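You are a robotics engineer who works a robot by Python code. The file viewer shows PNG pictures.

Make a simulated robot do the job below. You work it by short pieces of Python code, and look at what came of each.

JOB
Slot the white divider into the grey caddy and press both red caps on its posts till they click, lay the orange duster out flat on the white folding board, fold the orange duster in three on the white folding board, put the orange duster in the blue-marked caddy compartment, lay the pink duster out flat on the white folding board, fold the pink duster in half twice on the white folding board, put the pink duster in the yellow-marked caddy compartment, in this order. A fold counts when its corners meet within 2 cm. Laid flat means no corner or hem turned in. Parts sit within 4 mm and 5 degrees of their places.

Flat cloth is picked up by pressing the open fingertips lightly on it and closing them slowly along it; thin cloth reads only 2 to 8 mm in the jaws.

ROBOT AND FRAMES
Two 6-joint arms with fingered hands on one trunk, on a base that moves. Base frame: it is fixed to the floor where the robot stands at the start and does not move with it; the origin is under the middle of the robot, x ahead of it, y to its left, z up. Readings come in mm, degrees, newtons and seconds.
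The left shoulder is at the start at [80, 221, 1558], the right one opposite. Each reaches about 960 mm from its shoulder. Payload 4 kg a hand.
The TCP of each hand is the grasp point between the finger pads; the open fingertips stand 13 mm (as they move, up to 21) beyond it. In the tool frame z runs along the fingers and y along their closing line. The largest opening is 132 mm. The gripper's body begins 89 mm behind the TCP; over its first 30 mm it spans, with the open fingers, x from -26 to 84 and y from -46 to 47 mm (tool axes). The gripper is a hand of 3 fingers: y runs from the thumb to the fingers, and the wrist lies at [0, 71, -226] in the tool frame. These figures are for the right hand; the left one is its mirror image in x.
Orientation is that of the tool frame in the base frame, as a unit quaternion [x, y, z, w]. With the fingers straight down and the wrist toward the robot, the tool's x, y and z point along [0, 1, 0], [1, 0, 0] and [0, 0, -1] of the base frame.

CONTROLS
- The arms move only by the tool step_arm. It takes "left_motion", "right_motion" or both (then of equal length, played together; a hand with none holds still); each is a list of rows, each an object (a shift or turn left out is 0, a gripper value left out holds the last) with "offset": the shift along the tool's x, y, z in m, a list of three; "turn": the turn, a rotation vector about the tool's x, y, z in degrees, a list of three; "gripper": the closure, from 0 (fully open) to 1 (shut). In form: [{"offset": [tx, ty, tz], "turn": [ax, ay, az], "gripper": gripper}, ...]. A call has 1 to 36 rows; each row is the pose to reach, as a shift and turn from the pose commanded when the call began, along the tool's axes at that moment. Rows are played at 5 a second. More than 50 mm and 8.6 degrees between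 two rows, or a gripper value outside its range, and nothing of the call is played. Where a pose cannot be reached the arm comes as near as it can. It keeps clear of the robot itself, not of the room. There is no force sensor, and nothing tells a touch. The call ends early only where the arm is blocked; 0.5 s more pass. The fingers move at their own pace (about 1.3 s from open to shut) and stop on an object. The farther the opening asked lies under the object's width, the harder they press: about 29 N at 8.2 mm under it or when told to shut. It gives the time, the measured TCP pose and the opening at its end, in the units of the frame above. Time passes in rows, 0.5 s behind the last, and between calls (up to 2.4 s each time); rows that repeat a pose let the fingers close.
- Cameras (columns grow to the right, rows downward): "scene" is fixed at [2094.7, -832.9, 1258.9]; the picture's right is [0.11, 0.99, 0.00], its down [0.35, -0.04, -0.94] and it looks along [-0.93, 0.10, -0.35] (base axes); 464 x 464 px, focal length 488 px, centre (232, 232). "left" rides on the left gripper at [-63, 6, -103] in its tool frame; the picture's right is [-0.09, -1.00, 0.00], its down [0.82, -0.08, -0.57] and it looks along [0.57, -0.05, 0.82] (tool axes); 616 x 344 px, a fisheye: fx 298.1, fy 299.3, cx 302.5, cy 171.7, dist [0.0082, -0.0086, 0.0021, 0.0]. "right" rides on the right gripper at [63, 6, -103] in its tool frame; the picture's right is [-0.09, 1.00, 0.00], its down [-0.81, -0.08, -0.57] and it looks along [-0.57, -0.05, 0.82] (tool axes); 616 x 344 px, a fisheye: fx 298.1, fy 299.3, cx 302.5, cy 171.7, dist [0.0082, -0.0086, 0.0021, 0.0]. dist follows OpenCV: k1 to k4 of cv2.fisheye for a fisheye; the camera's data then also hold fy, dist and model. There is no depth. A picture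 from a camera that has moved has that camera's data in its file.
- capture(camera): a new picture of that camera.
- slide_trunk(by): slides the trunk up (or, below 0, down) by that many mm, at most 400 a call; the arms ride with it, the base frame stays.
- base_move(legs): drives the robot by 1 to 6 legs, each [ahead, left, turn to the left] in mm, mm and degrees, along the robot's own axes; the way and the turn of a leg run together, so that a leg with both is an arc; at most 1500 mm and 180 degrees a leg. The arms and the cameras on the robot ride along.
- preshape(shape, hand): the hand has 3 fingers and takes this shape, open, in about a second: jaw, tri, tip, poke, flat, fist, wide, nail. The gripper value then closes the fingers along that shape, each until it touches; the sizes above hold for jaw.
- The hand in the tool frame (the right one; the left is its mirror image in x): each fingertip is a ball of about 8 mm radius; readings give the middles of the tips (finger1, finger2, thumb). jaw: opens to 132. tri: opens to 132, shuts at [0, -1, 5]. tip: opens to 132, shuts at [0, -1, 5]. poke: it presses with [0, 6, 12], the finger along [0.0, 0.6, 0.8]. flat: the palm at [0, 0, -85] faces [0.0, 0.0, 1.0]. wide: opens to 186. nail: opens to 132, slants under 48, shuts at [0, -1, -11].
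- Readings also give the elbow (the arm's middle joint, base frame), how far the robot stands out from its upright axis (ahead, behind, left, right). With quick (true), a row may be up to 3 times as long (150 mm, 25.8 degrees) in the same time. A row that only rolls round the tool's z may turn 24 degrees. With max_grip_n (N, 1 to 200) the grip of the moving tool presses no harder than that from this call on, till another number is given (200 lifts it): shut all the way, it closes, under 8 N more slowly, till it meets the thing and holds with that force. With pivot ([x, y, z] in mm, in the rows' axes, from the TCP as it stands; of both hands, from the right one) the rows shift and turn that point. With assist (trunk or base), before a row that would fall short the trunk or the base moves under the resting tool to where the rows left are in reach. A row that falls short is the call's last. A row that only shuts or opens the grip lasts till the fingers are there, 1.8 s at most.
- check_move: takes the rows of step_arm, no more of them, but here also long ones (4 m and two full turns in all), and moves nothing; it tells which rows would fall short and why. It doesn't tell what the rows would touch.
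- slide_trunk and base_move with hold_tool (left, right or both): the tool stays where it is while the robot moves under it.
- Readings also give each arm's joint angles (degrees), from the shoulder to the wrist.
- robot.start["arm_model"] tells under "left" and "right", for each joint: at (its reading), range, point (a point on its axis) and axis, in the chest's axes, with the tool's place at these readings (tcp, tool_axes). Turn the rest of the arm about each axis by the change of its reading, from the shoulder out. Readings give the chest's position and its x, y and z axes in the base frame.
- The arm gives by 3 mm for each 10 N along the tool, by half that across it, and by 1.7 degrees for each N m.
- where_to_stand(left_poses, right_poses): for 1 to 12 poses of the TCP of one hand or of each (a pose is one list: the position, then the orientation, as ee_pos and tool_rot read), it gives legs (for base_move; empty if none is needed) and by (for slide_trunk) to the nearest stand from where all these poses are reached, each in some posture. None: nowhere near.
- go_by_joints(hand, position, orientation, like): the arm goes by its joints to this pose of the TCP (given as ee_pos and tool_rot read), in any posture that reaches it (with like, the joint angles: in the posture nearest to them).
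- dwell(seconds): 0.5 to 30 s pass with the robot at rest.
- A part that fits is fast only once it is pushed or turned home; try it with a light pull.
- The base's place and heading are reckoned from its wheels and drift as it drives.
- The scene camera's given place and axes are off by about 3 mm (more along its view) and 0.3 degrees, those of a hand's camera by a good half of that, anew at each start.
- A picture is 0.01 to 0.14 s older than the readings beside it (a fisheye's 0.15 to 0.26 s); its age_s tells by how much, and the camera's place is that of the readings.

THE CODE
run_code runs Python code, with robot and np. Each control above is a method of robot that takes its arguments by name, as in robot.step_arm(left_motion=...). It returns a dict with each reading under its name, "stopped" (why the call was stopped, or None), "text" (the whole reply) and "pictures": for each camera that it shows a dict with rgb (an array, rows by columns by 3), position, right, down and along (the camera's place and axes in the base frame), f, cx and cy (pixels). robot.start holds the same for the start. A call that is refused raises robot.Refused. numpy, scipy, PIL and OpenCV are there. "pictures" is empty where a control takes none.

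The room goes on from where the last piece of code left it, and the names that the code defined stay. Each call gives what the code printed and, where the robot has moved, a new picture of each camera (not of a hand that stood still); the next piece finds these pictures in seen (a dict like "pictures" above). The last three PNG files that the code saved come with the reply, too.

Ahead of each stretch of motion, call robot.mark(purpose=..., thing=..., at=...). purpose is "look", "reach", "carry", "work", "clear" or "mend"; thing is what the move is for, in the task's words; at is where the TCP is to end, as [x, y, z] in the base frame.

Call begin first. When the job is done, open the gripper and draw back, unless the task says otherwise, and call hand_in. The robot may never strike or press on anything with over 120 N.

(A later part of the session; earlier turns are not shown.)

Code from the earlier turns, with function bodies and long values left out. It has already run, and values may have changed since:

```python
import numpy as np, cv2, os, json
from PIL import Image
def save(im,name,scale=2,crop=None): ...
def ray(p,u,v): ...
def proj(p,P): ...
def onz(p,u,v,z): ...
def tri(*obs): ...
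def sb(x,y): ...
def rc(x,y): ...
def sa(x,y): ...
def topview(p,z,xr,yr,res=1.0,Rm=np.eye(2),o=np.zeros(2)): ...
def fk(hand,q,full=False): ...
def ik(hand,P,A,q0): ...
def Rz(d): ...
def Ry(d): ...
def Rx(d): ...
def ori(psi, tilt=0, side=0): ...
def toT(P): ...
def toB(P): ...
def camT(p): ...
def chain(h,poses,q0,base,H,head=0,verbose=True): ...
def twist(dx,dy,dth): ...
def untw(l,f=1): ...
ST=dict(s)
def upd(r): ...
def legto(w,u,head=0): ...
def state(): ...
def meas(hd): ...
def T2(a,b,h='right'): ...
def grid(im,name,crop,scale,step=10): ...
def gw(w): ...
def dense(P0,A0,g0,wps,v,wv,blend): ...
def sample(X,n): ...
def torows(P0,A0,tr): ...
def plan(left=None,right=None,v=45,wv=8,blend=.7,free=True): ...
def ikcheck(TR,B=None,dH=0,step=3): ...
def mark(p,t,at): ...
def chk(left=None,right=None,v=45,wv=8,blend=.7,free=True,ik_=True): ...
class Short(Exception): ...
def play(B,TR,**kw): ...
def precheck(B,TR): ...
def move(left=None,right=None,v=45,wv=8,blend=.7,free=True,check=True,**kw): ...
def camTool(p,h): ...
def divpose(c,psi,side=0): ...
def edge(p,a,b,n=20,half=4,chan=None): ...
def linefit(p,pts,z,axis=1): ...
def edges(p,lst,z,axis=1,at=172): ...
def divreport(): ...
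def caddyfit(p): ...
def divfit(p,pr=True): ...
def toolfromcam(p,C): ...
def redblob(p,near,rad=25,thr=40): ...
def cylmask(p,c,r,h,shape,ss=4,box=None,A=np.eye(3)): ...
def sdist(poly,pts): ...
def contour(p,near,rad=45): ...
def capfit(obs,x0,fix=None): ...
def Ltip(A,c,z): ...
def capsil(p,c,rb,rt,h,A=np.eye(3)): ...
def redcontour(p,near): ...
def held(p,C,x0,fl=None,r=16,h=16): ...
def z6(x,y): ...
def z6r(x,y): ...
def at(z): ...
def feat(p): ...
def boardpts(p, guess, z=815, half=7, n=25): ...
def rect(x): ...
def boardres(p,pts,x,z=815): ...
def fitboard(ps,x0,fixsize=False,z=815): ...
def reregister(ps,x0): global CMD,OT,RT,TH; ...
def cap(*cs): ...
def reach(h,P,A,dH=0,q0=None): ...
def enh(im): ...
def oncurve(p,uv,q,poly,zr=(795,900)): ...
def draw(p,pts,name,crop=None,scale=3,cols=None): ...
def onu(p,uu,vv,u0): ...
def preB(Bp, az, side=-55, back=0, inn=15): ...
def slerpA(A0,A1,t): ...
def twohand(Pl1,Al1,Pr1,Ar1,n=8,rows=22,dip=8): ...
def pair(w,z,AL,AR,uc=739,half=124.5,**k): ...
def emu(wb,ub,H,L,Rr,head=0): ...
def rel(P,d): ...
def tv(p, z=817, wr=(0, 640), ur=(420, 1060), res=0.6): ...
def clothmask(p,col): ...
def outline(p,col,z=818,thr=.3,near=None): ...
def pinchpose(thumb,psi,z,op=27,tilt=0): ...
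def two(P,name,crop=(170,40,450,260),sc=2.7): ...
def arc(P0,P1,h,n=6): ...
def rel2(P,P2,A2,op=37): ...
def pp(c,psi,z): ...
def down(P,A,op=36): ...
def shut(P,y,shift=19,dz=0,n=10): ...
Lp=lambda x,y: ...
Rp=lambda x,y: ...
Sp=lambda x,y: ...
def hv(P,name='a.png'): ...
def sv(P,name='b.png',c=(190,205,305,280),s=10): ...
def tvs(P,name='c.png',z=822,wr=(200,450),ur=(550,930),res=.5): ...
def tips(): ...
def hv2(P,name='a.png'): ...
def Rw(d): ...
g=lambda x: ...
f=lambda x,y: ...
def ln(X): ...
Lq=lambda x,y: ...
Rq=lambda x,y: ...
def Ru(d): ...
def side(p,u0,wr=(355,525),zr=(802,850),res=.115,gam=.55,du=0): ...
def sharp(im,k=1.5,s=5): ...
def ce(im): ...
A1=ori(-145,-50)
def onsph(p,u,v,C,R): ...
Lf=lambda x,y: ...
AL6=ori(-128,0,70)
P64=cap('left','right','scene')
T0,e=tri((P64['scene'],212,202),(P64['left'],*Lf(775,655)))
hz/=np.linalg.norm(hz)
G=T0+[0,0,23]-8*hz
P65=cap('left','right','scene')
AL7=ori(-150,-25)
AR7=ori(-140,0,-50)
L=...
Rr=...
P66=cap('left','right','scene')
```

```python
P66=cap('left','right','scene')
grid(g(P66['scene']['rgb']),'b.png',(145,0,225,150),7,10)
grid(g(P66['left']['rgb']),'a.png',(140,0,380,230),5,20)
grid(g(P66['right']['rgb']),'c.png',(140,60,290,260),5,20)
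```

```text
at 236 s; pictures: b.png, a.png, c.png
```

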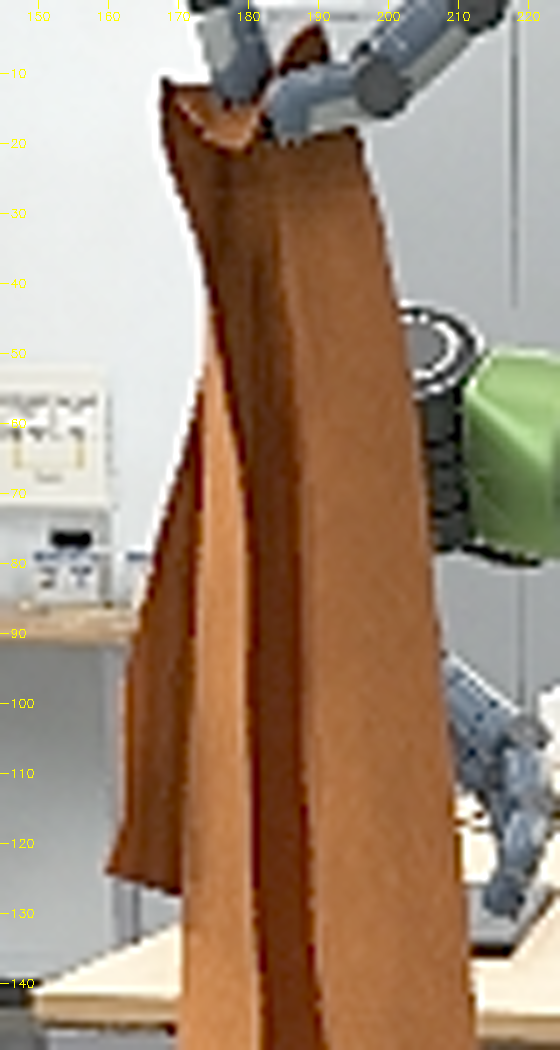

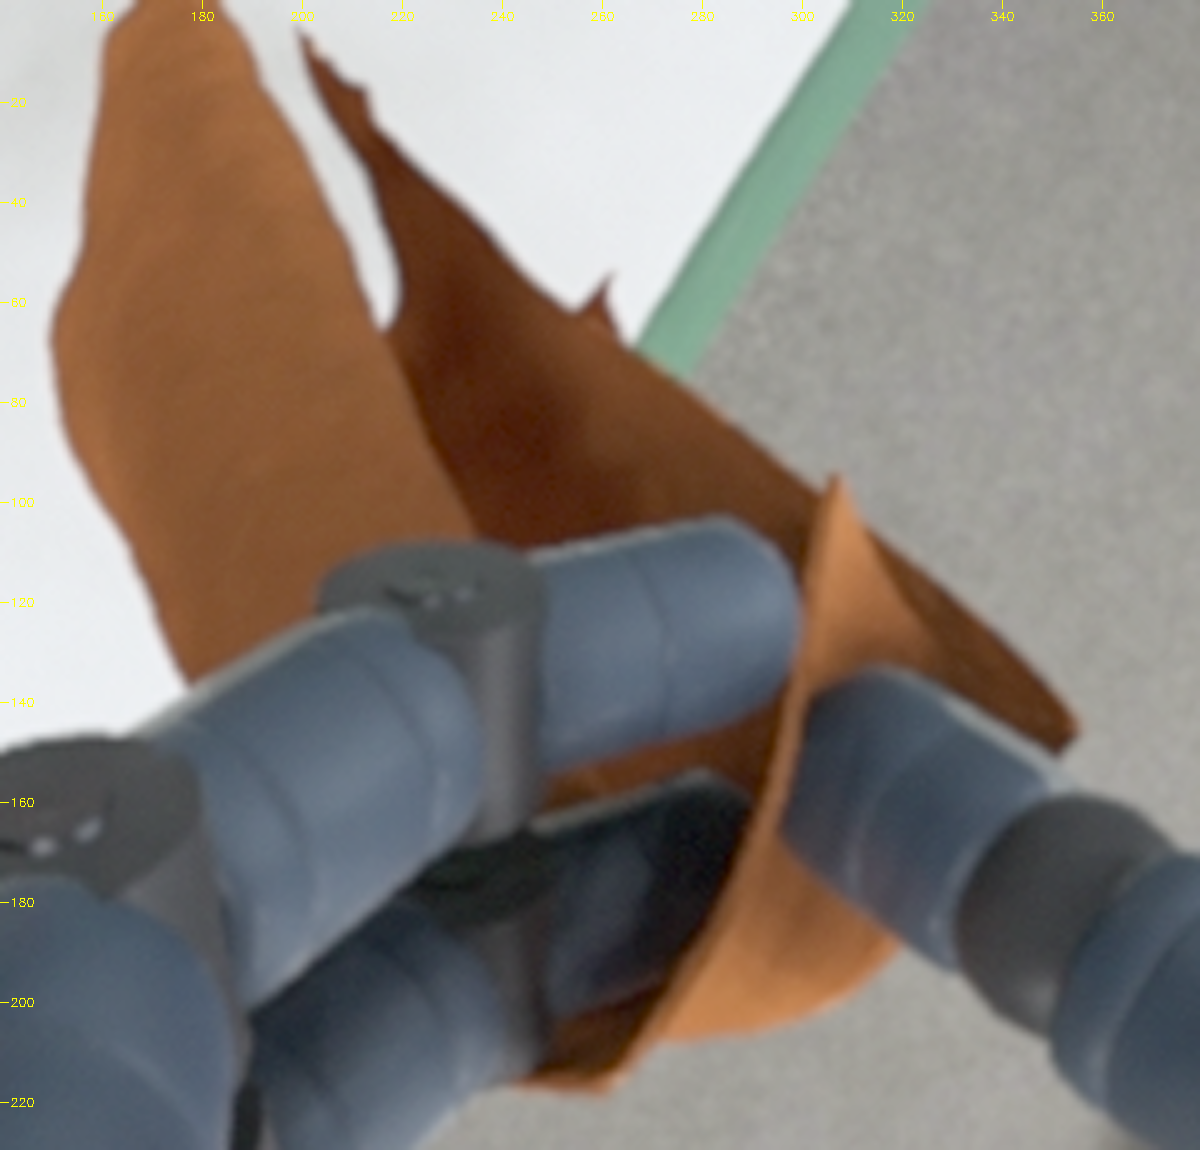

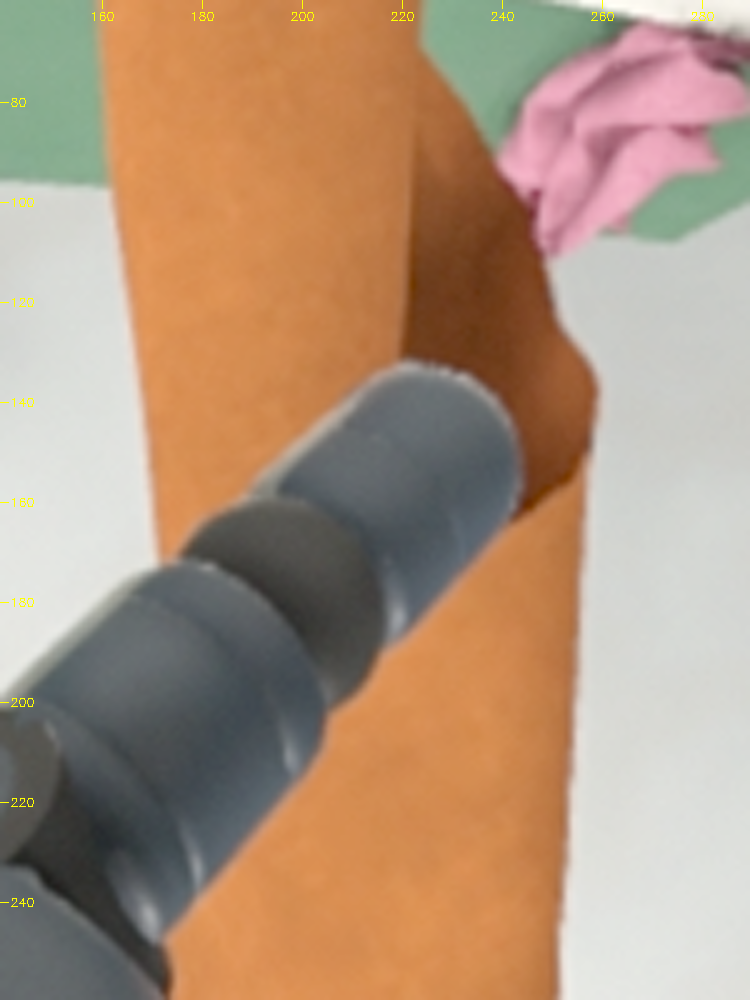

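```python
C,e=tri((P66['scene'],159.5,124.3),(P66['left'],262,54.5));print(C,e,proj(P66['right'],C))
print(tri((P66['scene'],170,127),(P66['right'],245,161)),tri((P66['scene'],209.8,127),(P66['right'],245,161)))
for px in[(245,161),(257,150),(259,137),(250,120),(224,70)]:
    print(px,onsph(P66['right'],*px,meas('left')[0],285),onsph(P66['right'],*px,meas('left')[0],310))
print(P66['right']['position'])
```

```text
[ 461.8  898.5 1116.4] [2.1, 2.1] [163.4 221.4]
(array([ 517.3,  611.8, 1078.9]), [30.5, 30.5]) (array([ 423.9,  711.1, 1078.5]), [14.4, 14.4])
(245, 161) [array([ 409.,  770., 1063.]), array([ 354.,  886., 1045.])] [array([ 441.,  704., 1073.]), array([ 322.,  951., 1036.])]
(257, 150) None [array([ 425.,  717., 1063.]), array([ 326.,  902., 1027.])]
(259, 137) None [array([ 407.,  746., 1047.]), array([ 354.,  844., 1022.])]
(250, 120) None None
(224, 70) None None
[ 521.5  536.  1098. ]
at 236 s; pictures: none, as the robot has not moved
```

```python
for P in([340,730,1335],[340,800,1335],[380,700,1335]):
  for ps in(-175,-185,-195):
    print(P,ps,reach('left',P,ori(ps,-25)))
for az in(-10,-20,-35):
    A=ori(az-90,0,-50); print(az,A[:,2].round(2),reach('right',[385,712,1125],A))
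```

```text
[340, 730, 1335] -175 ([-40.0, 33.0, 0.0, 130.0, -41.0, -102.0, -168.0], 0.0)
[340, 730, 1335] -185 ([-36.0, 32.0, 0.0, 133.0, -29.0, -102.0, -172.0], 0.4)
[340, 730, 1335] -195 ([-31.0, 30.0, 0.0, 136.0, -15.0, -101.0, -172.0], 14.4)
[340, 800, 1335] -175 ([-30.0, 30.0, 0.0, 138.0, -33.0, -105.0, -172.0], 2.4)
[340, 800, 1335] -185 ([-25.0, 29.0, 0.0, 140.0, -18.0, -104.0, -172.0], 14.5)
[340, 800, 1335] -195 ([-19.0, 29.0, 0.0, 141.0, -2.0, -105.0, -172.0], 25.1)
[380, 700, 1335] -175 ([-39.0, 36.0, 0.0, 121.0, -40.0, -98.0, -164.0], 0.0)
[380, 700, 1335] -185 ([-36.0, 35.0, 0.0, 124.0, -28.0, -97.0, -169.0], 0.0)
[380, 700, 1335] -195 ([-33.0, 34.0, 0.0, 126.0, -16.0, -96.0, -172.0], 7.9)
-10 [-0.8  0.1 -0.6] ([-9.0, 50.0, 0.0, 46.0, 60.0, -113.0, 145.0], 0.0)
-20 [-0.7  0.3 -0.6] ([-7.0, 44.0, 0.0, 56.0, 62.0, -109.0, 153.0], 0.0)
-35 [-0.6  0.4 -0.6] ([-4.0, 36.0, 0.0, 70.0, 62.0, -101.0, 165.0], 0.0)
at 236 s; pictures: none, as the robot has not moved
```

```python
AL8=ori(-186,-25); AR8=ori(-115,0,-50); G=np.array([405,700,1125.])
pre=G-95*AR8[:,2]; print(pre,reach('right',pre,AR8),reach('left',[360,712,1335],AL8))
mark('reach','orange duster',G)
move([dict(p=[360,712,1335],A=AL8,n=12)],[dict(p=[480,620,1150],A=slerpA(AR7,AR8,.6),n=5),dict(p=pre,A=AR8,g=gw(50),n=7)],free=['right'],blend=1.2)
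robot.dwell(seconds=1.5)
P67=cap('left','right','scene');tips()
grid(g(P67['scene']['rgb']),'b.png',(170,0,280,160),6.5,10)
Image.fromarray(g(cv2.resize(P67['right']['rgb'][::-1,::-1],None,fx=2.4,fy=2.4,interpolation=cv2.INTER_CUBIC))).save('a.png')
```

```text
[ 471.   669.2 1186.1] ([-2.0, 68.0, 0.0, 19.0, 59.0, -102.0, 142.0], 0.0) ([-36.0, 33.0, 0.0, 129.0, -27.0, -99.0, -171.0], 0.0)
  left at [ 361.9  714.4 1336.7] err [1.9 2.4 1.7] rot [-0.3  0.4 -0.3] w 7.8 H 1488.6 t 240.4
  right at [ 472.9  670.8 1184.2] err [ 1.9  1.6 -1.9] rot [-0.1  0.1 -0.1] w 49.8 H 1488.6 t 240.4
left [[357.9, 726.8, 1330.9], [355.7, 702.2, 1330.9], [365.2, 713.3, 1339.2]]
right [[462.4, 639.3, 1172.0], [448.9, 645.6, 1190.0], [484.5, 702.8, 1181.2]]
at 242 s; pictures: scene, right, left, b.png, a.png
```

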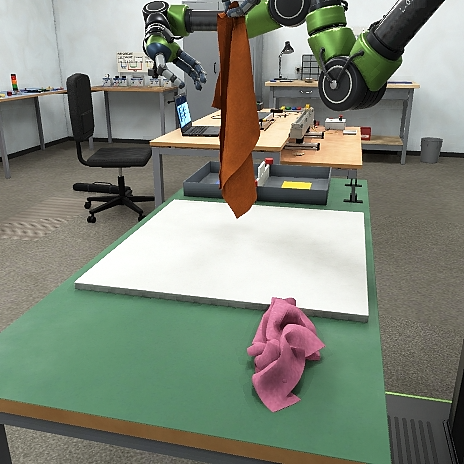

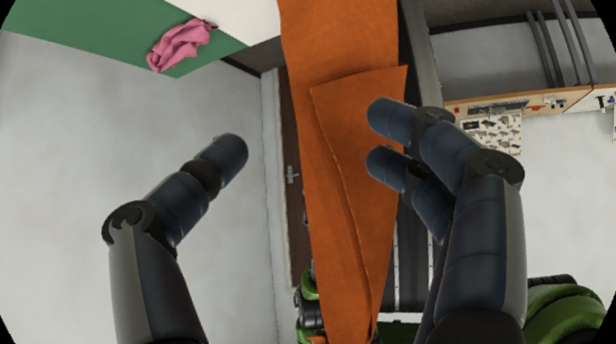

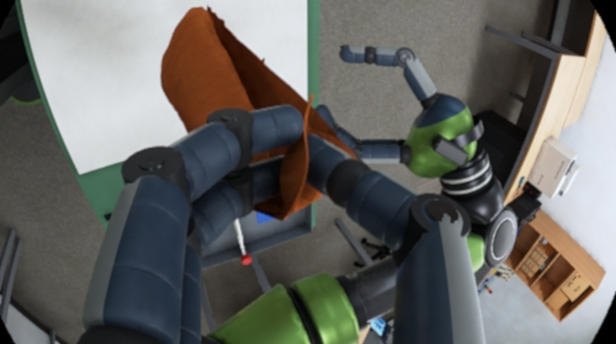

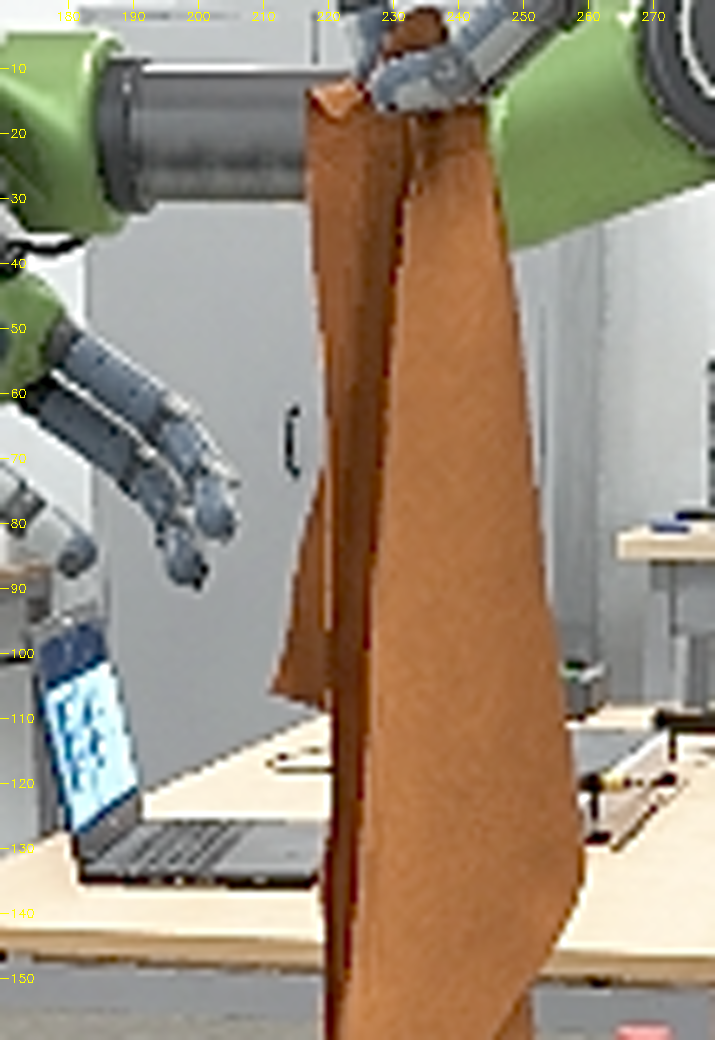

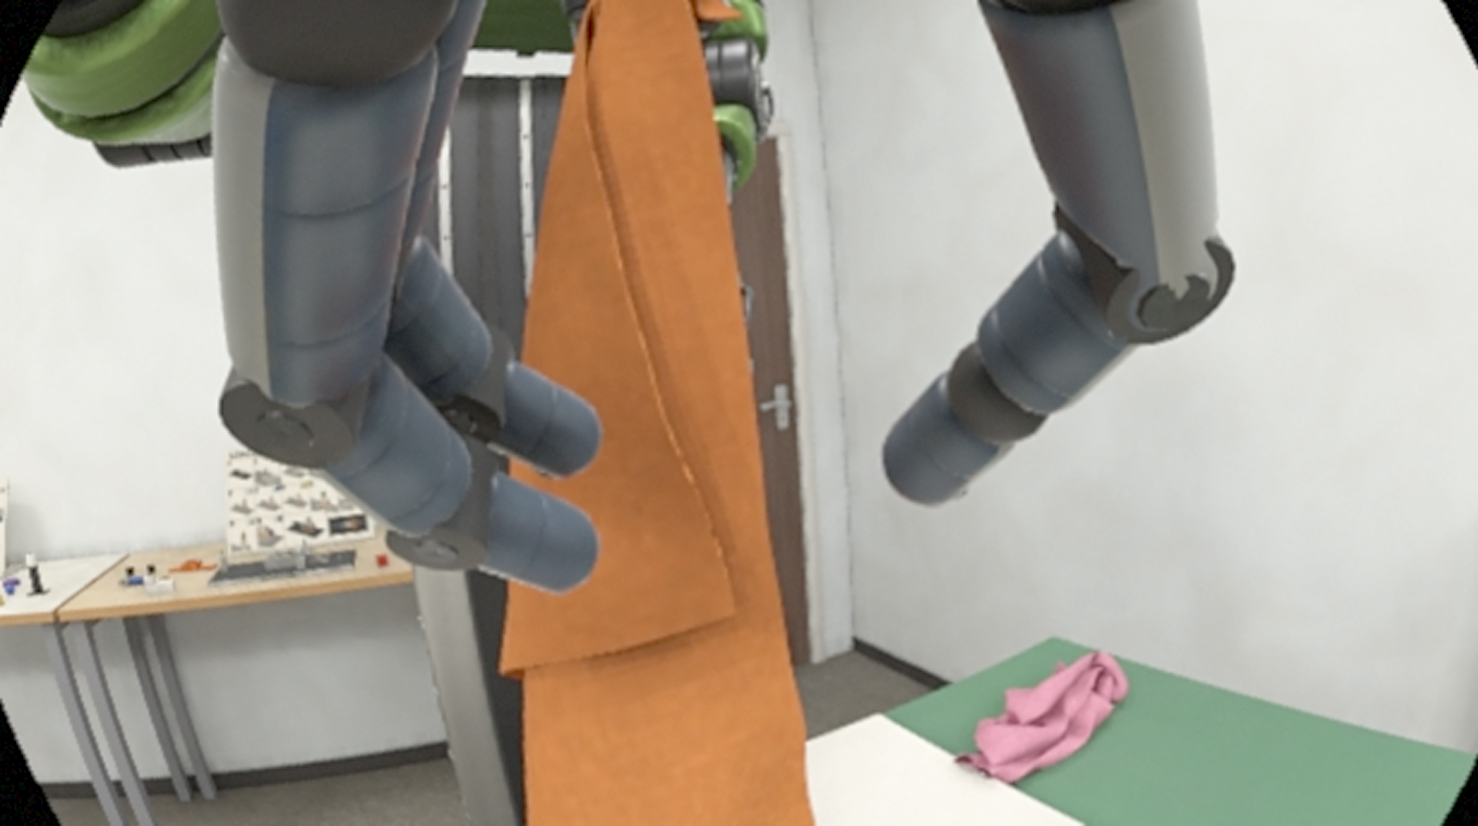

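```python
C,e=tri((P67['scene'],211,105.7),(P67['right'],*Lf(735,615)));print(C,e)
print(tri((P67['scene'],219.5,108.5),(P67['right'],*Lf(600,657))),tri((P67['scene'],219.5,108.5),(P67['right'],*Lf(650,640))),tri((P67['scene'],219.5,108.5),(P67['right'],*Lf(550,665))))
print(onsph(P67['right'],*Lf(505,670),meas('left')[0],228),onsph(P67['right'],*Lf(505,670),meas('left')[0],240))
print(robot.start['arm_model']['left']['range'])
for tl in(-25,-40,-55,-70):
    q=ST['left_joint angles']; out=[]
    for t in np.linspace(0,1,7)[1:]:
        q,e=reach('left',[360+20*t,712+30*t,1335],ori(-186-80*t,-25+(tl+25)*min(1,2*t)),q0=q); out.append(e)
    print(tl,q,out)
```

```text
[ 413.4  692.5 1132.7] [1.5, 1.5]
(array([ 401.1,  657.6, 1123.6]), [0.5, 0.5]) (array([ 397.5,  673.3, 1124.6]), [1.4, 1.4]) (array([ 403.9,  643.8, 1123.6]), [1.3, 1.3])
[array([ 456.,  626., 1149.]), array([ 419.,  630., 1133.])] [array([ 509.,  621., 1171.]), array([ 367.,  635., 1110.])]
[[-107.0, 107.0], [-66.0, 124.0], [0.0, 0.0], [2.0, 147.0], [-164.0, 164.0], [-115.0, 115.0], [-172.0, 172.0]]
-25 [-7.0, 44.0, 0.0, 117.0, 63.0, -110.0, -172.0] [18.4, 39.7, 61.5, 84.8, 109.6, 135.3]
-40 [-4.0, 39.0, 0.0, 122.0, 64.0, -99.0, -172.0] [17.4, 40.4, 65.6, 89.2, 113.3, 138.2]
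-55 [-2.0, 32.0, 0.0, 126.0, 64.0, -87.0, -172.0] [15.7, 39.6, 70.3, 97.6, 121.3, 144.8]
-70 [-1.0, 25.0, 0.0, 129.0, 63.0, -73.0, -172.0] [13.0, 36.0, 67.5, 105.3, 131.9, 153.8]
at 242 s; pictures: none, as the robot has not moved
```

```python
for P in([380,800,1330],[380,880,1330]):
 for d,ps in[(30,-186),(50,-186),(50,-200),(65,-200)]:
    A=ori(ps,0,-d); print(P,d,ps,A[:,2].round(2),reach('left',P,A),reach('left',P,ori(ps,-20,-d)))
```

```text
[380, 800, 1330] 30 -186 [ 0.1  0.5 -0.9] ([-31.0, 44.0, 0.0, 104.0, -42.0, -113.0, -172.0], 90.4) ([-39.0, 30.0, 0.0, 118.0, -58.0, -92.0, -172.0], 60.1)
[380, 800, 1330] 50 -186 [ 0.1  0.8 -0.6] ([-40.0, 43.0, 0.0, 86.0, -72.0, -101.0, -172.0], 110.8) ([-43.0, 31.0, 0.0, 103.0, -79.0, -87.0, -172.0], 63.8)
[380, 800, 1330] 50 -200 [ 0.3  0.7 -0.6] ([-43.0, 32.0, 0.0, 99.0, -74.0, -87.0, -172.0], 137.5) ([-44.0, 22.0, 0.0, 113.0, -75.0, -75.0, -172.0], 83.6)
[380, 800, 1330] 65 -200 [ 0.3  0.8 -0.4] ([-45.0, 28.0, 0.0, 92.0, -89.0, -80.0, -172.0], 133.5) ([-45.0, 22.0, 0.0, 104.0, -89.0, -73.0, -172.0], 75.2)
[380, 880, 1330] 30 -186 [ 0.1  0.5 -0.9] ([-19.0, 41.0, 0.0, 114.0, -29.0, -115.0, -172.0], 114.2) ([-31.0, 23.0, 0.0, 126.0, -54.0, -86.0, -172.0], 79.8)
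[380, 880, 1330] 50 -186 [ 0.1  0.8 -0.6] ([-34.0, 32.0, 0.0, 100.0, -75.0, -92.0, -172.0], 133.3) ([-36.0, 22.0, 0.0, 114.0, -78.0, -80.0, -172.0], 79.9)
[380, 880, 1330] 50 -200 [ 0.3  0.7 -0.6] ([-37.0, 19.0, 0.0, 113.0, -75.0, -76.0, -172.0], 154.1) ([-37.0, 12.0, 0.0, 123.0, -73.0, -67.0, -172.0], 96.7)
[380, 880, 1330] 65 -200 [ 0.3  0.8 -0.4] ([-37.0, 15.0, 0.0, 106.0, -90.0, -68.0, -172.0], 144.6) ([-37.0, 12.0, 0.0, 115.0, -87.0, -64.0, -172.0], 84.7)
at 242 s; pictures: none, as the robot has not moved
```

```python
for P in([340,640,1240],[340,600,1240],[340,560,1240],[340,600,1335]):
  for ps in(-195,-205,-215):
    print(P,ps,reach('left',P,ori(ps,-25)))
for ps in(-70,-80,-90):
  for sd in(-35,-50):
    print(ps,sd,[reach('right',P,ori(ps,0,sd)) for P in([385,570,1040],[385,680,1040])])
```

```text
[340, 640, 1240] -195 ([-43.0, 22.0, 0.0, 124.0, -25.0, -84.0, -165.0], 0.0)
[340, 640, 1240] -205 ([-39.0, 20.0, 0.0, 126.0, -13.0, -82.0, -172.0], 0.4)
[340, 640, 1240] -215 ([-37.0, 20.0, 0.0, 127.0, -5.0, -81.0, -172.0], 26.9)
[340, 600, 1240] -195 ([-47.0, 25.0, 0.0, 119.0, -29.0, -83.0, -161.0], 0.0)
[340, 600, 1240] -205 ([-44.0, 23.0, 0.0, 121.0, -17.0, -81.0, -169.0], 0.0)
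[340, 600, 1240] -215 ([-41.0, 22.0, 0.0, 122.0, -8.0, -79.0, -172.0], 17.5)
[340, 560, 1240] -195 ([-51.0, 28.0, 0.0, 113.0, -32.0, -82.0, -158.0], 0.0)
[340, 560, 1240] -205 ([-47.0, 26.0, 0.0, 115.0, -20.0, -79.0, -166.0], 0.0)
[340, 560, 1240] -215 ([-44.0, 25.0, 0.0, 117.0, -10.0, -77.0, -172.0], 8.3)
[340, 600, 1335] -195 ([-47.0, 37.0, 0.0, 120.0, -29.0, -95.0, -168.0], 0.0)
[340, 600, 1335] -205 ([-44.0, 36.0, 0.0, 122.0, -17.0, -94.0, -172.0], 4.1)
[340, 600, 1335] -215 ([-40.0, 35.0, 0.0, 123.0, -5.0, -93.0, -172.0], 23.2)
-70 -35 [([-3.0, 66.0, 0.0, 2.0, 32.0, -113.0, 87.0], 19.8), ([-13.0, 56.0, 0.0, 24.0, 40.0, -115.0, 103.0], 9.6)]
-70 -50 [([-4.0, 65.0, 0.0, 2.0, 31.0, -115.0, 95.0], 17.9), ([-13.0, 61.0, 0.0, 12.0, 39.0, -115.0, 105.0], 25.2)]
-80 -35 [([-1.0, 59.0, 0.0, 15.0, 38.0, -115.0, 99.0], 25.8), ([-11.0, 47.0, 0.0, 42.0, 46.0, -115.0, 115.0], 3.7)]
-80 -50 [([-1.0, 63.0, 0.0, 7.0, 38.0, -115.0, 102.0], 11.6), ([-11.0, 61.0, 0.0, 12.0, 45.0, -111.0, 111.0], 18.3)]
-90 -35 [([1.0, 46.0, 0.0, 43.0, 46.0, -115.0, 116.0], 24.3), ([-9.0, 43.0, 0.0, 51.0, 49.0, -112.0, 124.0], 0.0)]
-90 -50 [([1.0, 60.0, 0.0, 12.0, 44.0, -114.0, 110.0], 4.8), ([-8.0, 60.0, 0.0, 12.0, 49.0, -106.0, 117.0], 9.1)]
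at 242 s; pictures: none, as the robot has not moved
```

```python
res=[]
for dH in(0,95):
 for w in(280,340):
  for u in(620,700):
   for z in(1230,1300):
    pl=-186
    for ps in range(-190,-225,-4):
        if reach('left',[w,u,z],ori(ps,-25),dH)[1]<.5: pl=ps
        else: break
    Cc=np.array([w,u,z])+Rz(pl+186)@np.array([51.5,-22,-204])+[0,-10,10]
    pr=-130
    for ps in range(-110,-50,5):
        if reach('right',Cc,ori(ps,0,-40),dH)[1]<.5 and reach('right',Cc+[25,35,10],ori(ps,0,-40),dH)[1]<.5: pr=ps
        else: break
    print(dH,w,u,z,'left',pl,'right',pr,'off',(251+pl+186)-(pr+270))
```

```text
0 280 620 1230 left -210 right -130 off 87
0 280 620 1300 left -202 right -130 off 95
0 280 700 1230 left -202 right -100 off 65
0 280 700 1300 left -194 right -110 off 83
0 340 620 1230 left -206 right -105 off 66
0 340 620 1300 left -202 right -130 off 95
0 340 700 1230 left -198 right -90 off 59
0 340 700 1300 left -194 right -105 off 78
95 280 620 1230 left -214 right -95 off 48
95 280 620 1300 left -210 right -110 off 67
95 280 700 1230 left -206 right -80 off 41
95 280 700 1300 left -202 right -95 off 60
95 340 620 1230 left -210 right -110 off 67
95 340 620 1300 left -206 right -100 off 61
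95 340 700 1230 left -202 right -130 off 95
95 340 700 1300 left -198 right -100 off 69
at 242 s; pictures: none, as the robot has not moved
```

```python
AL9=ori(-198,-25); AR9=ori(-90,0,-40); Pl9=np.array([335,705,1232.])
Cc=Pl9+Rz(-12)@np.array([51.5,-22,-204]); pre=Cc+[50,-5,45]; print(Cc,pre,reach('right',pre,AR9),reach('left',Pl9,AL9))
mark('reach','orange duster',Cc)
move([dict(p=Pl9,A=AL9,n=8)],[dict(p=pre,A=AR9,g=gw(45),n=8)],free=['right'],blend=1.)
robot.dwell(seconds=.5)
P68=cap('left','right','scene');tips()
grid(g(P68['scene']['rgb']),'b.png',(180,40,290,200),6.5,10)
Image.fromarray(g(cv2.resize(P68['right']['rgb'][::-1,::-1],None,fx=2.4,fy=2.4,interpolation=cv2.INTER_CUBIC))).save('a.png')
```

```text
[ 380.8  672.8 1028. ] [ 430.8  667.8 1073. ] ([-7.0, 65.0, 0.0, 12.0, 46.0, -105.0, 113.0], 3.9) ([-35.0, 15.0, 0.0, 132.0, -15.0, -84.0, -171.0], 0.0)
  left at [ 335.   707.  1232.4] err [-0.   2.   0.4] rot [-0.1  0.5  0. ] w 7.7 H 1487.8 t 245.4
  right at [ 428.5  667.3 1072.6] err [-2.3 -0.4 -0.4] rot [-0.1 -0.4  0.1] w 44.5 H 1487.8 t 245.4
left [[333.5, 720.0, 1226.6], [326.4, 696.3, 1226.6], [338.0, 705.3, 1234.9]]
right [[435.2, 636.8, 1061.1], [416.0, 636.2, 1075.7], [426.3, 699.5, 1069.1]]
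at 246 s; pictures: scene, right, left, b.png, a.png
```

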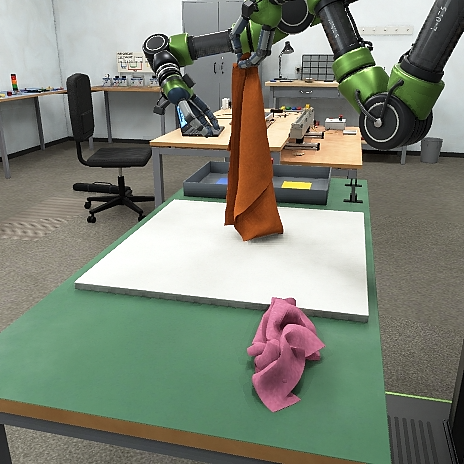

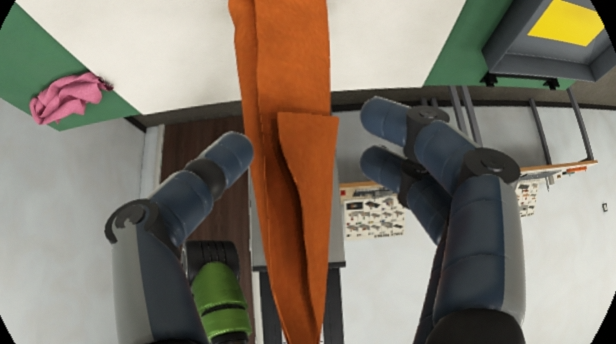

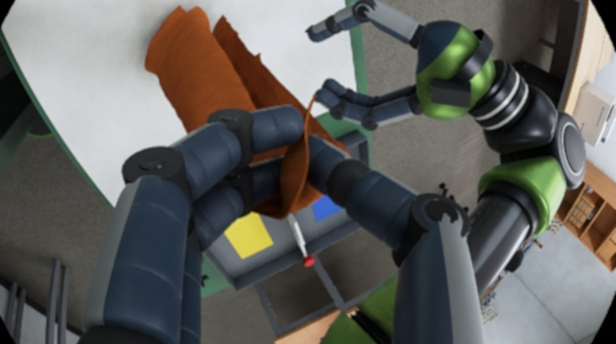

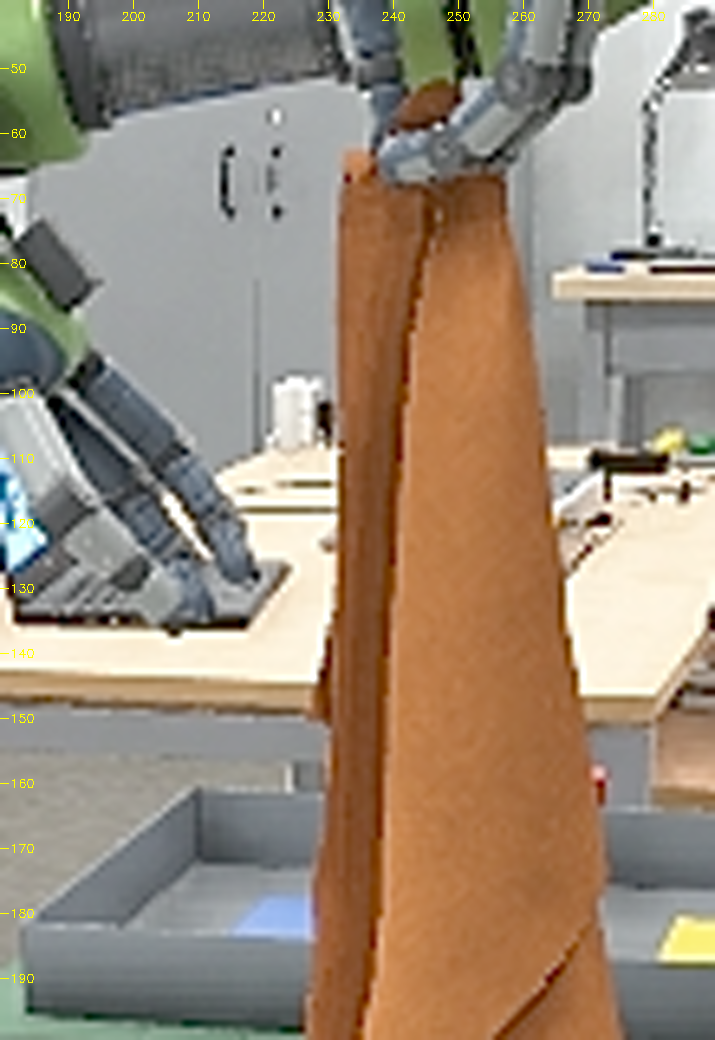

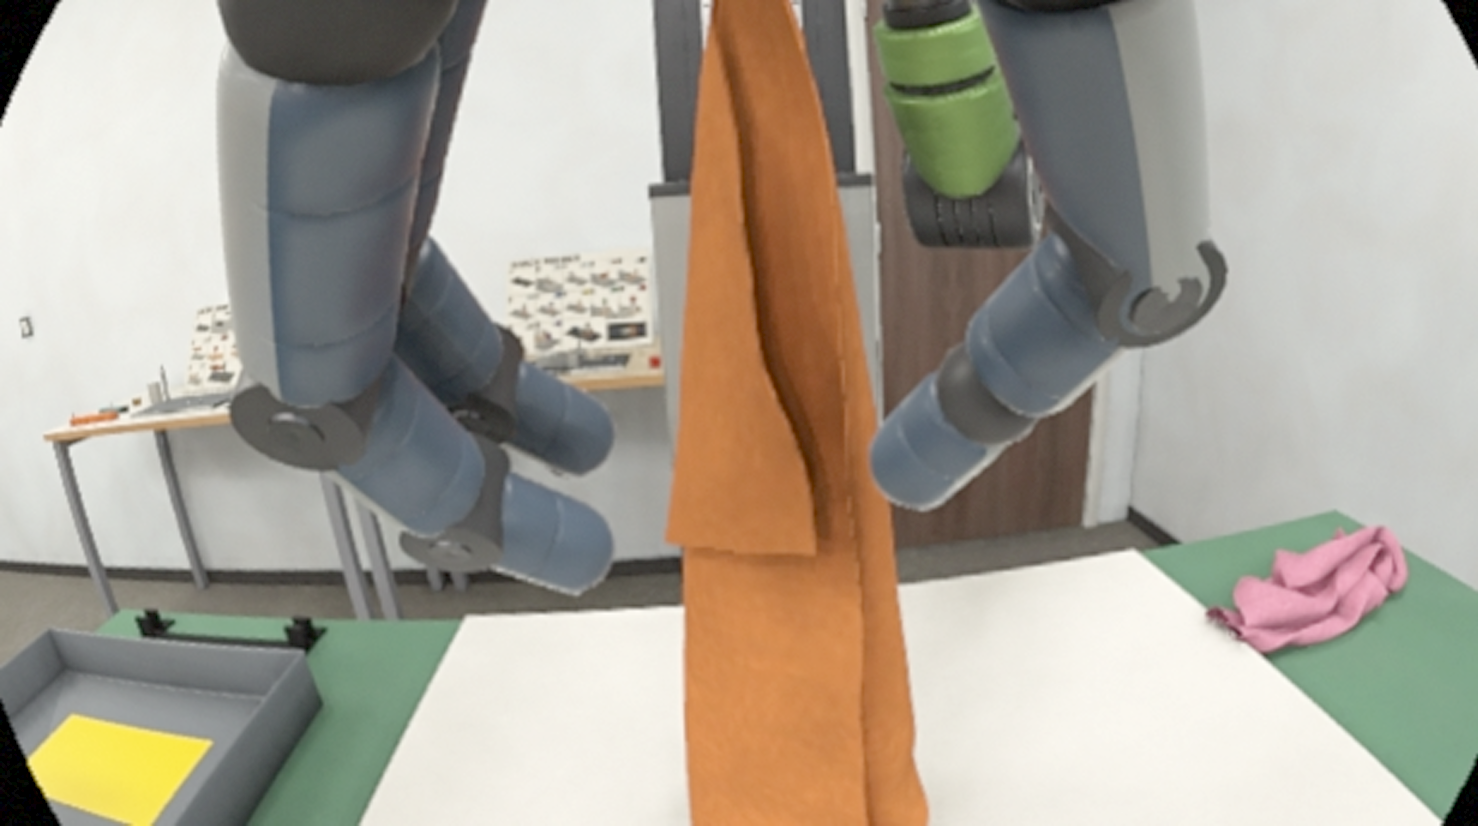

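```python
C,e=tri((P68['scene'],226.5,149.8),(P68['right'],*Lf(815,555)),(P68['left'],259.5,52));print(C,e)
print('body edge',tri((P68['scene'],230.6,150),(P68['right'],*Lf(853,540))))
print('root',tri((P68['scene'],240,151),(P68['right'],*Lf(667,541))), onsph(P68['right'],*Lf(667,541),C,50),onsph(P68['right'],*Lf(667,541),C,60))
grid(g(P68['left']['rgb']),'a.png',(200,0,320,110),9,10)
grid(g(P68['right']['rgb']),'b.png',(230,70,370,220),7,10)
```

```text
[ 376.8  684.8 1027. ] [1.7, 1.7, 1.0]
body edge (array([ 366. ,  696.3, 1027.4]), [4.0, 4.0])
root (array([ 351.3,  645.3, 1020. ]), [0.7, 0.7]) [array([ 407.,  650., 1047.]), array([ 348.,  645., 1019.])] [array([ 419.,  651., 1053.]), array([ 335.,  644., 1013.])]
at 246 s; pictures: a.png, b.png
```

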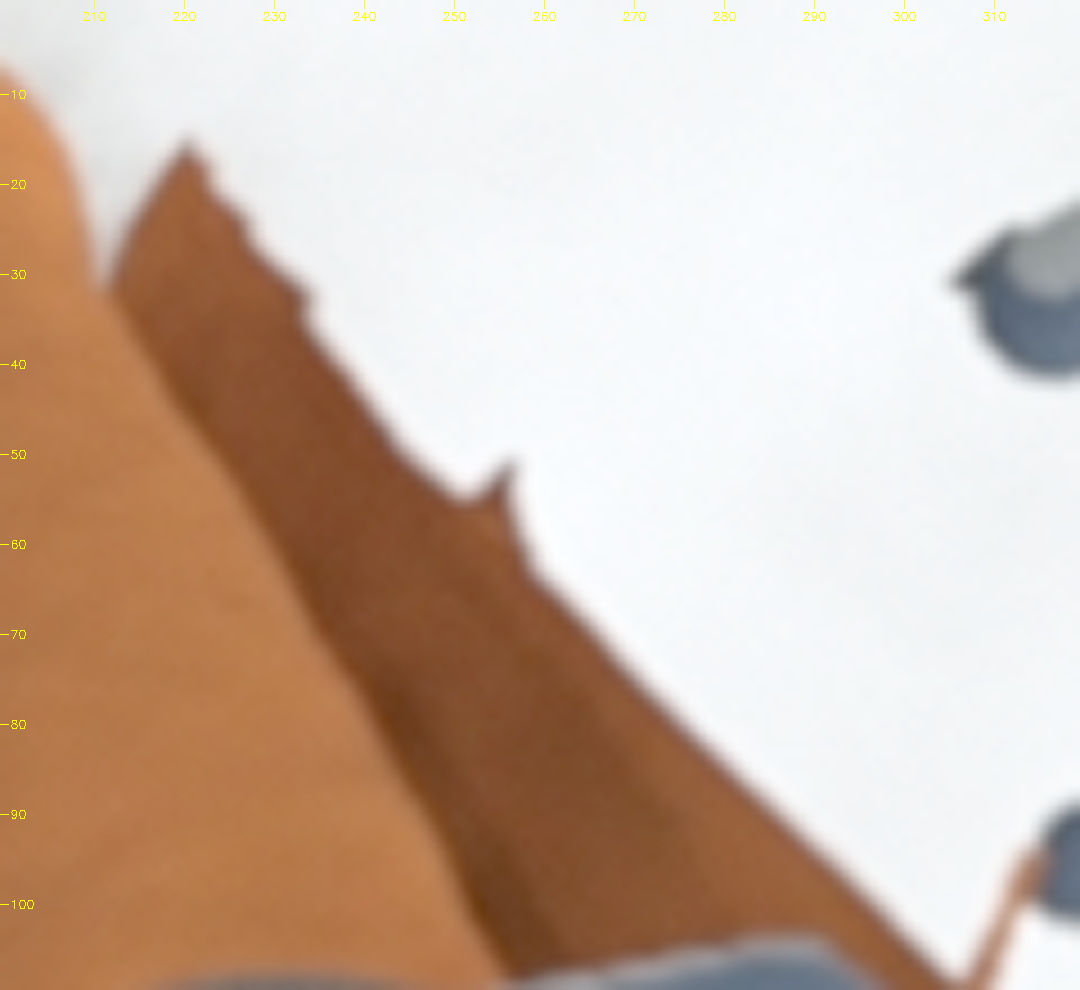

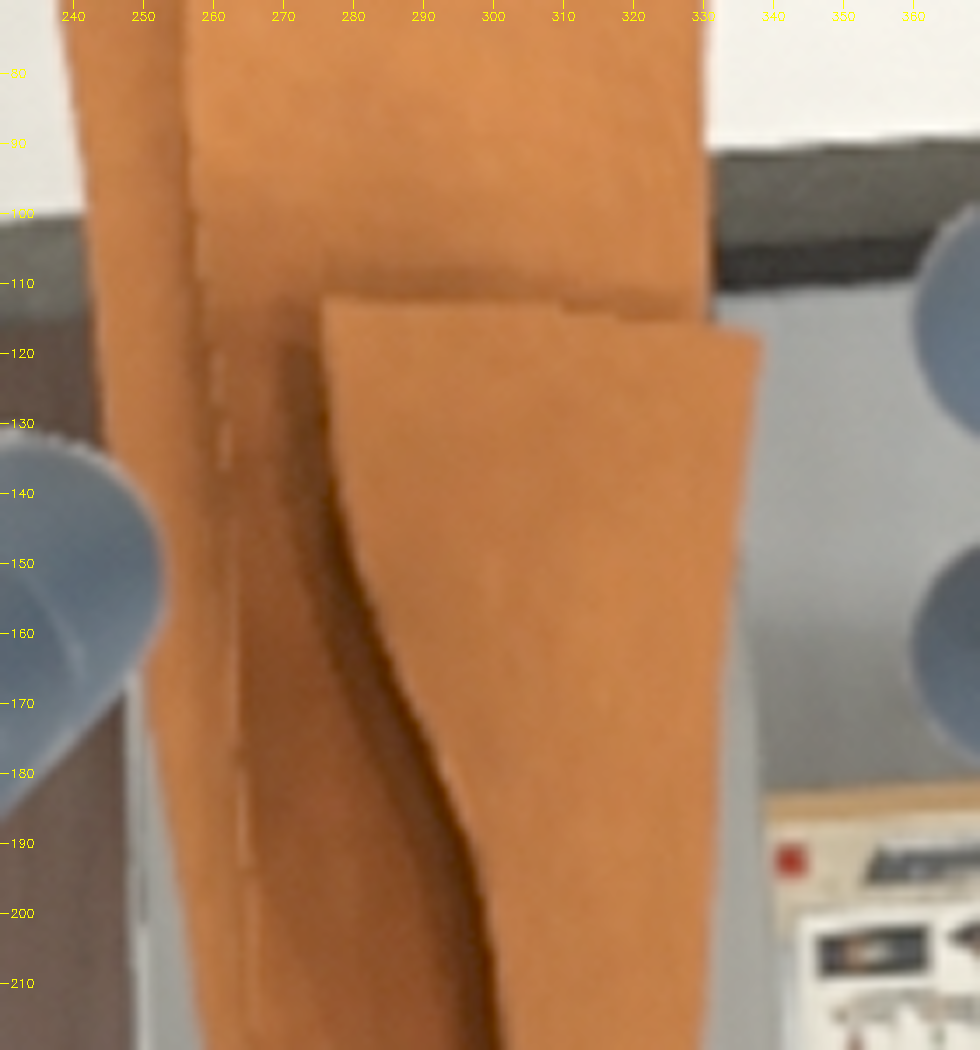

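```python
off=np.array([-2.2,32.2,-3.5])
mark('reach','orange duster',np.array([355,675,1046])-off)
move(None,[dict(p=np.array([385,684,1080])-off,n=3),dict(p=np.array([353,683,1078])-off,n=4)],blend=.4)
P69=cap('left','right','scene');tips()
grid(g(P69['right']['rgb']),'b.png',(170,20,440,260),4.5,20)
grid(g(P69['left']['rgb']),'a.png',(200,0,340,120),8,10)
grid(g(P69['scene']['rgb']),'c.png',(190,100,270,170),10,10)
```

```text
right 9 rows; end q [  -6.   38.    0.   62.   55. -115.  135.] short: [(3, 17, [-6.0, 49.0, 0.0, 44.0, 51.0, -115.0, 127.0]), (5, 26, [-6.0, 44.0, 0.0, 52.0, 53.0, -115.0, 131.0]), (7, 32, [-6.0, 39.0, 0.0, 61.0, 55.0, -115.0, 134.0]), (8, 33, [-6.0, 38.0, 0.0, 62.0, 55.0, -115.0, 135.0])]
Traceback (most recent call last):
  File "code135", line 4, in <module>
    move(None,[dict(p=np.array([385,684,1080])-off,n=3),dict(p=np.array([353,683,1078])-off,n=4)],blend=.4)
    ~~~~^^^^^^^^^^^^^^^^^^^^^^^^^^^^^^^^^^^^^^^^^^^^^^^^^^^^^^^^^^^^^^^^^^^^^^^^^^^^^^^^^^^^^^^^^^^^^^^^^^^
  File "code16", line 31, in move
    ikcheck(TR,step=2); raise Short('not moved: '+t[:800])
                        ^^^^^^^^^^^^^^^^^^^^^^^^^^^^^^^^^^
Short: not moved: right hand would fall short: row 3, 4, 5, 6, 7, 8, 9 (row 3: joint 5 at its end (1 is at the shoulder); short by 9.0 mm and 0.0 degrees; no clear posture reaches the last pose from here; it does with the base 0.0 mm ahead and -100.0 to the left; it does with the tool turned by [-9.0, -21.0, -19.0] degrees about the base axes; with assist the robot looks for a place from which the rows are in reach)
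at 247 s; pictures: scene
```

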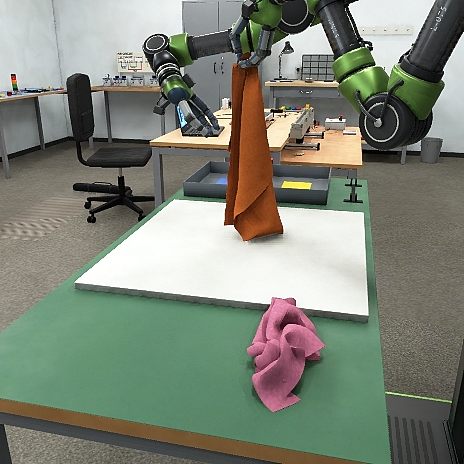

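```python
pts=[np.array(t)-off for t in([410,690,1072],[385,684,1080],[353,683,1078],[355,675,1046],[373,665,1044])]+[np.array([375,660,1048.])]
for dH in(0,50,95):
  for ps,sd in[(-90,-40),(-98,-40),(-98,-50),(-105,-45)]:
    print(dH,ps,sd,[reach('right',p,ori(ps,0,sd),dH)[1] for p in pts])
```

```text
0 -90 -40 [0.0, 17.2, 33.3, 20.6, 13.3, 3.7]
0 -98 -40 [0.0, 1.6, 13.9, 2.7, 0.0, 0.0]
0 -98 -50 [6.4, 0.0, 17.7, 4.4, 0.0, 0.0]
0 -105 -45 [0.0, 0.0, 0.0, 0.0, 0.0, 0.0]
50 -90 -40 [3.4, 0.0, 9.2, 0.0, 0.0, 0.0]
50 -98 -40 [0.0, 0.0, 0.0, 0.0, 0.0, 0.0]
50 -98 -50 [19.5, 2.0, 0.0, 0.0, 5.0, 5.7]
50 -105 -45 [0.0, 0.0, 0.0, 0.0, 0.0, 0.0]
95 -90 -40 [15.8, 0.0, 0.0, 0.0, 2.0, 3.3]
95 -98 -40 [8.1, 0.0, 0.0, 0.0, 0.0, 0.0]
95 -98 -50 [32.5, 15.4, 0.0, 9.2, 19.6, 20.3]
95 -105 -45 [12.5, 0.0, 0.0, 0.0, 0.1, 0.5]
at 247 s; pictures: none, as the robot has not moved
```

```python
AR9=ori(-92,0,-40)
print([reach('right',p,AR9,70)[1] for p in [np.array([404,657,1076.])]+pts[1:]],reach('right',[404,657,1076],AR9))
move(None,[dict(p=[404,657,1076],A=AR9,n=2)],blend=.3)
r=upd(robot.slide_trunk(by=70,hold_tool='both'));print(r['stopped'],r['text'][:200]);CMD={}
state()
move(None,[dict(p=np.array([385,684,1080])-off,A=AR9,n=2),dict(p=np.array([353,683,1078])-off,n=4)],blend=.4)
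P69=cap('left','right','scene');tips()
grid(g(P69['right']['rgb']),'b.png',(170,20,440,260),4.5,20)
grid(g(P69['left']['rgb']),'a.png',(200,0,340,120),8,10)
grid(g(P69['scene']['rgb']),'c.png',(190,100,270,170),10,10)
```

```text
[1.9, 0.0, 0.0, 0.0, 0.0, 0.0] ([-6.0, 50.0, 0.0, 42.0, 51.0, -114.0, 126.0], 0.0)
  right at [ 405.2  655.6 1076.6] err [ 1.2 -1.4  0.6] rot [-0.2 -0.1  0. ] w 44.5 H 1487.8 t 248.4
None clock: 250.6
left_ee_pos: [923.8, -693.8, 1231.6]
left_tool_rot: [0.338, 0.917, -0.199, -0.076]
left_width: 7.7
left_shape: jaw
left_fingertips: [[-11.9, 7.3, 3.0], [12.8, 6.8, 3.3], [0.7, -4.1, -0.9]
t 250.6 base [-184.1  730. ] 0.2 H 1558.6
left [ 335.8  707.9 1231.6] y [-0.87, 0.28, -0.42] z [0.394, -0.133, -0.909] psi 162.1 w 7.7 [-34.2, 6.5, 0.0, 129.2, -15.0, -72.4, -168.1]
right [ 404.4  655.9 1075.5] y [-0.03, -1.0, 0.0] z [-0.647, 0.018, -0.762] psi -91.8 w 44.5 [-6.2, 58.2, 0.0, 13.7, 45.9, -101.2, 110.3]
  right at [ 352.8  650.6 1083.1] err [-2.4 -0.2  1.6] rot [0.3 0.1 0.2] w 44.5 H 1556.2 t 252.7
left [[334.8, 720.2, 1226.4], [327.8, 696.5, 1226.4], [339.3, 705.5, 1234.7]]
right [[358.4, 620.0, 1071.3], [339.3, 619.9, 1086.1], [351.6, 682.9, 1079.9]]
at 253 s; pictures: scene, right, b.png, a.png, c.png
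```

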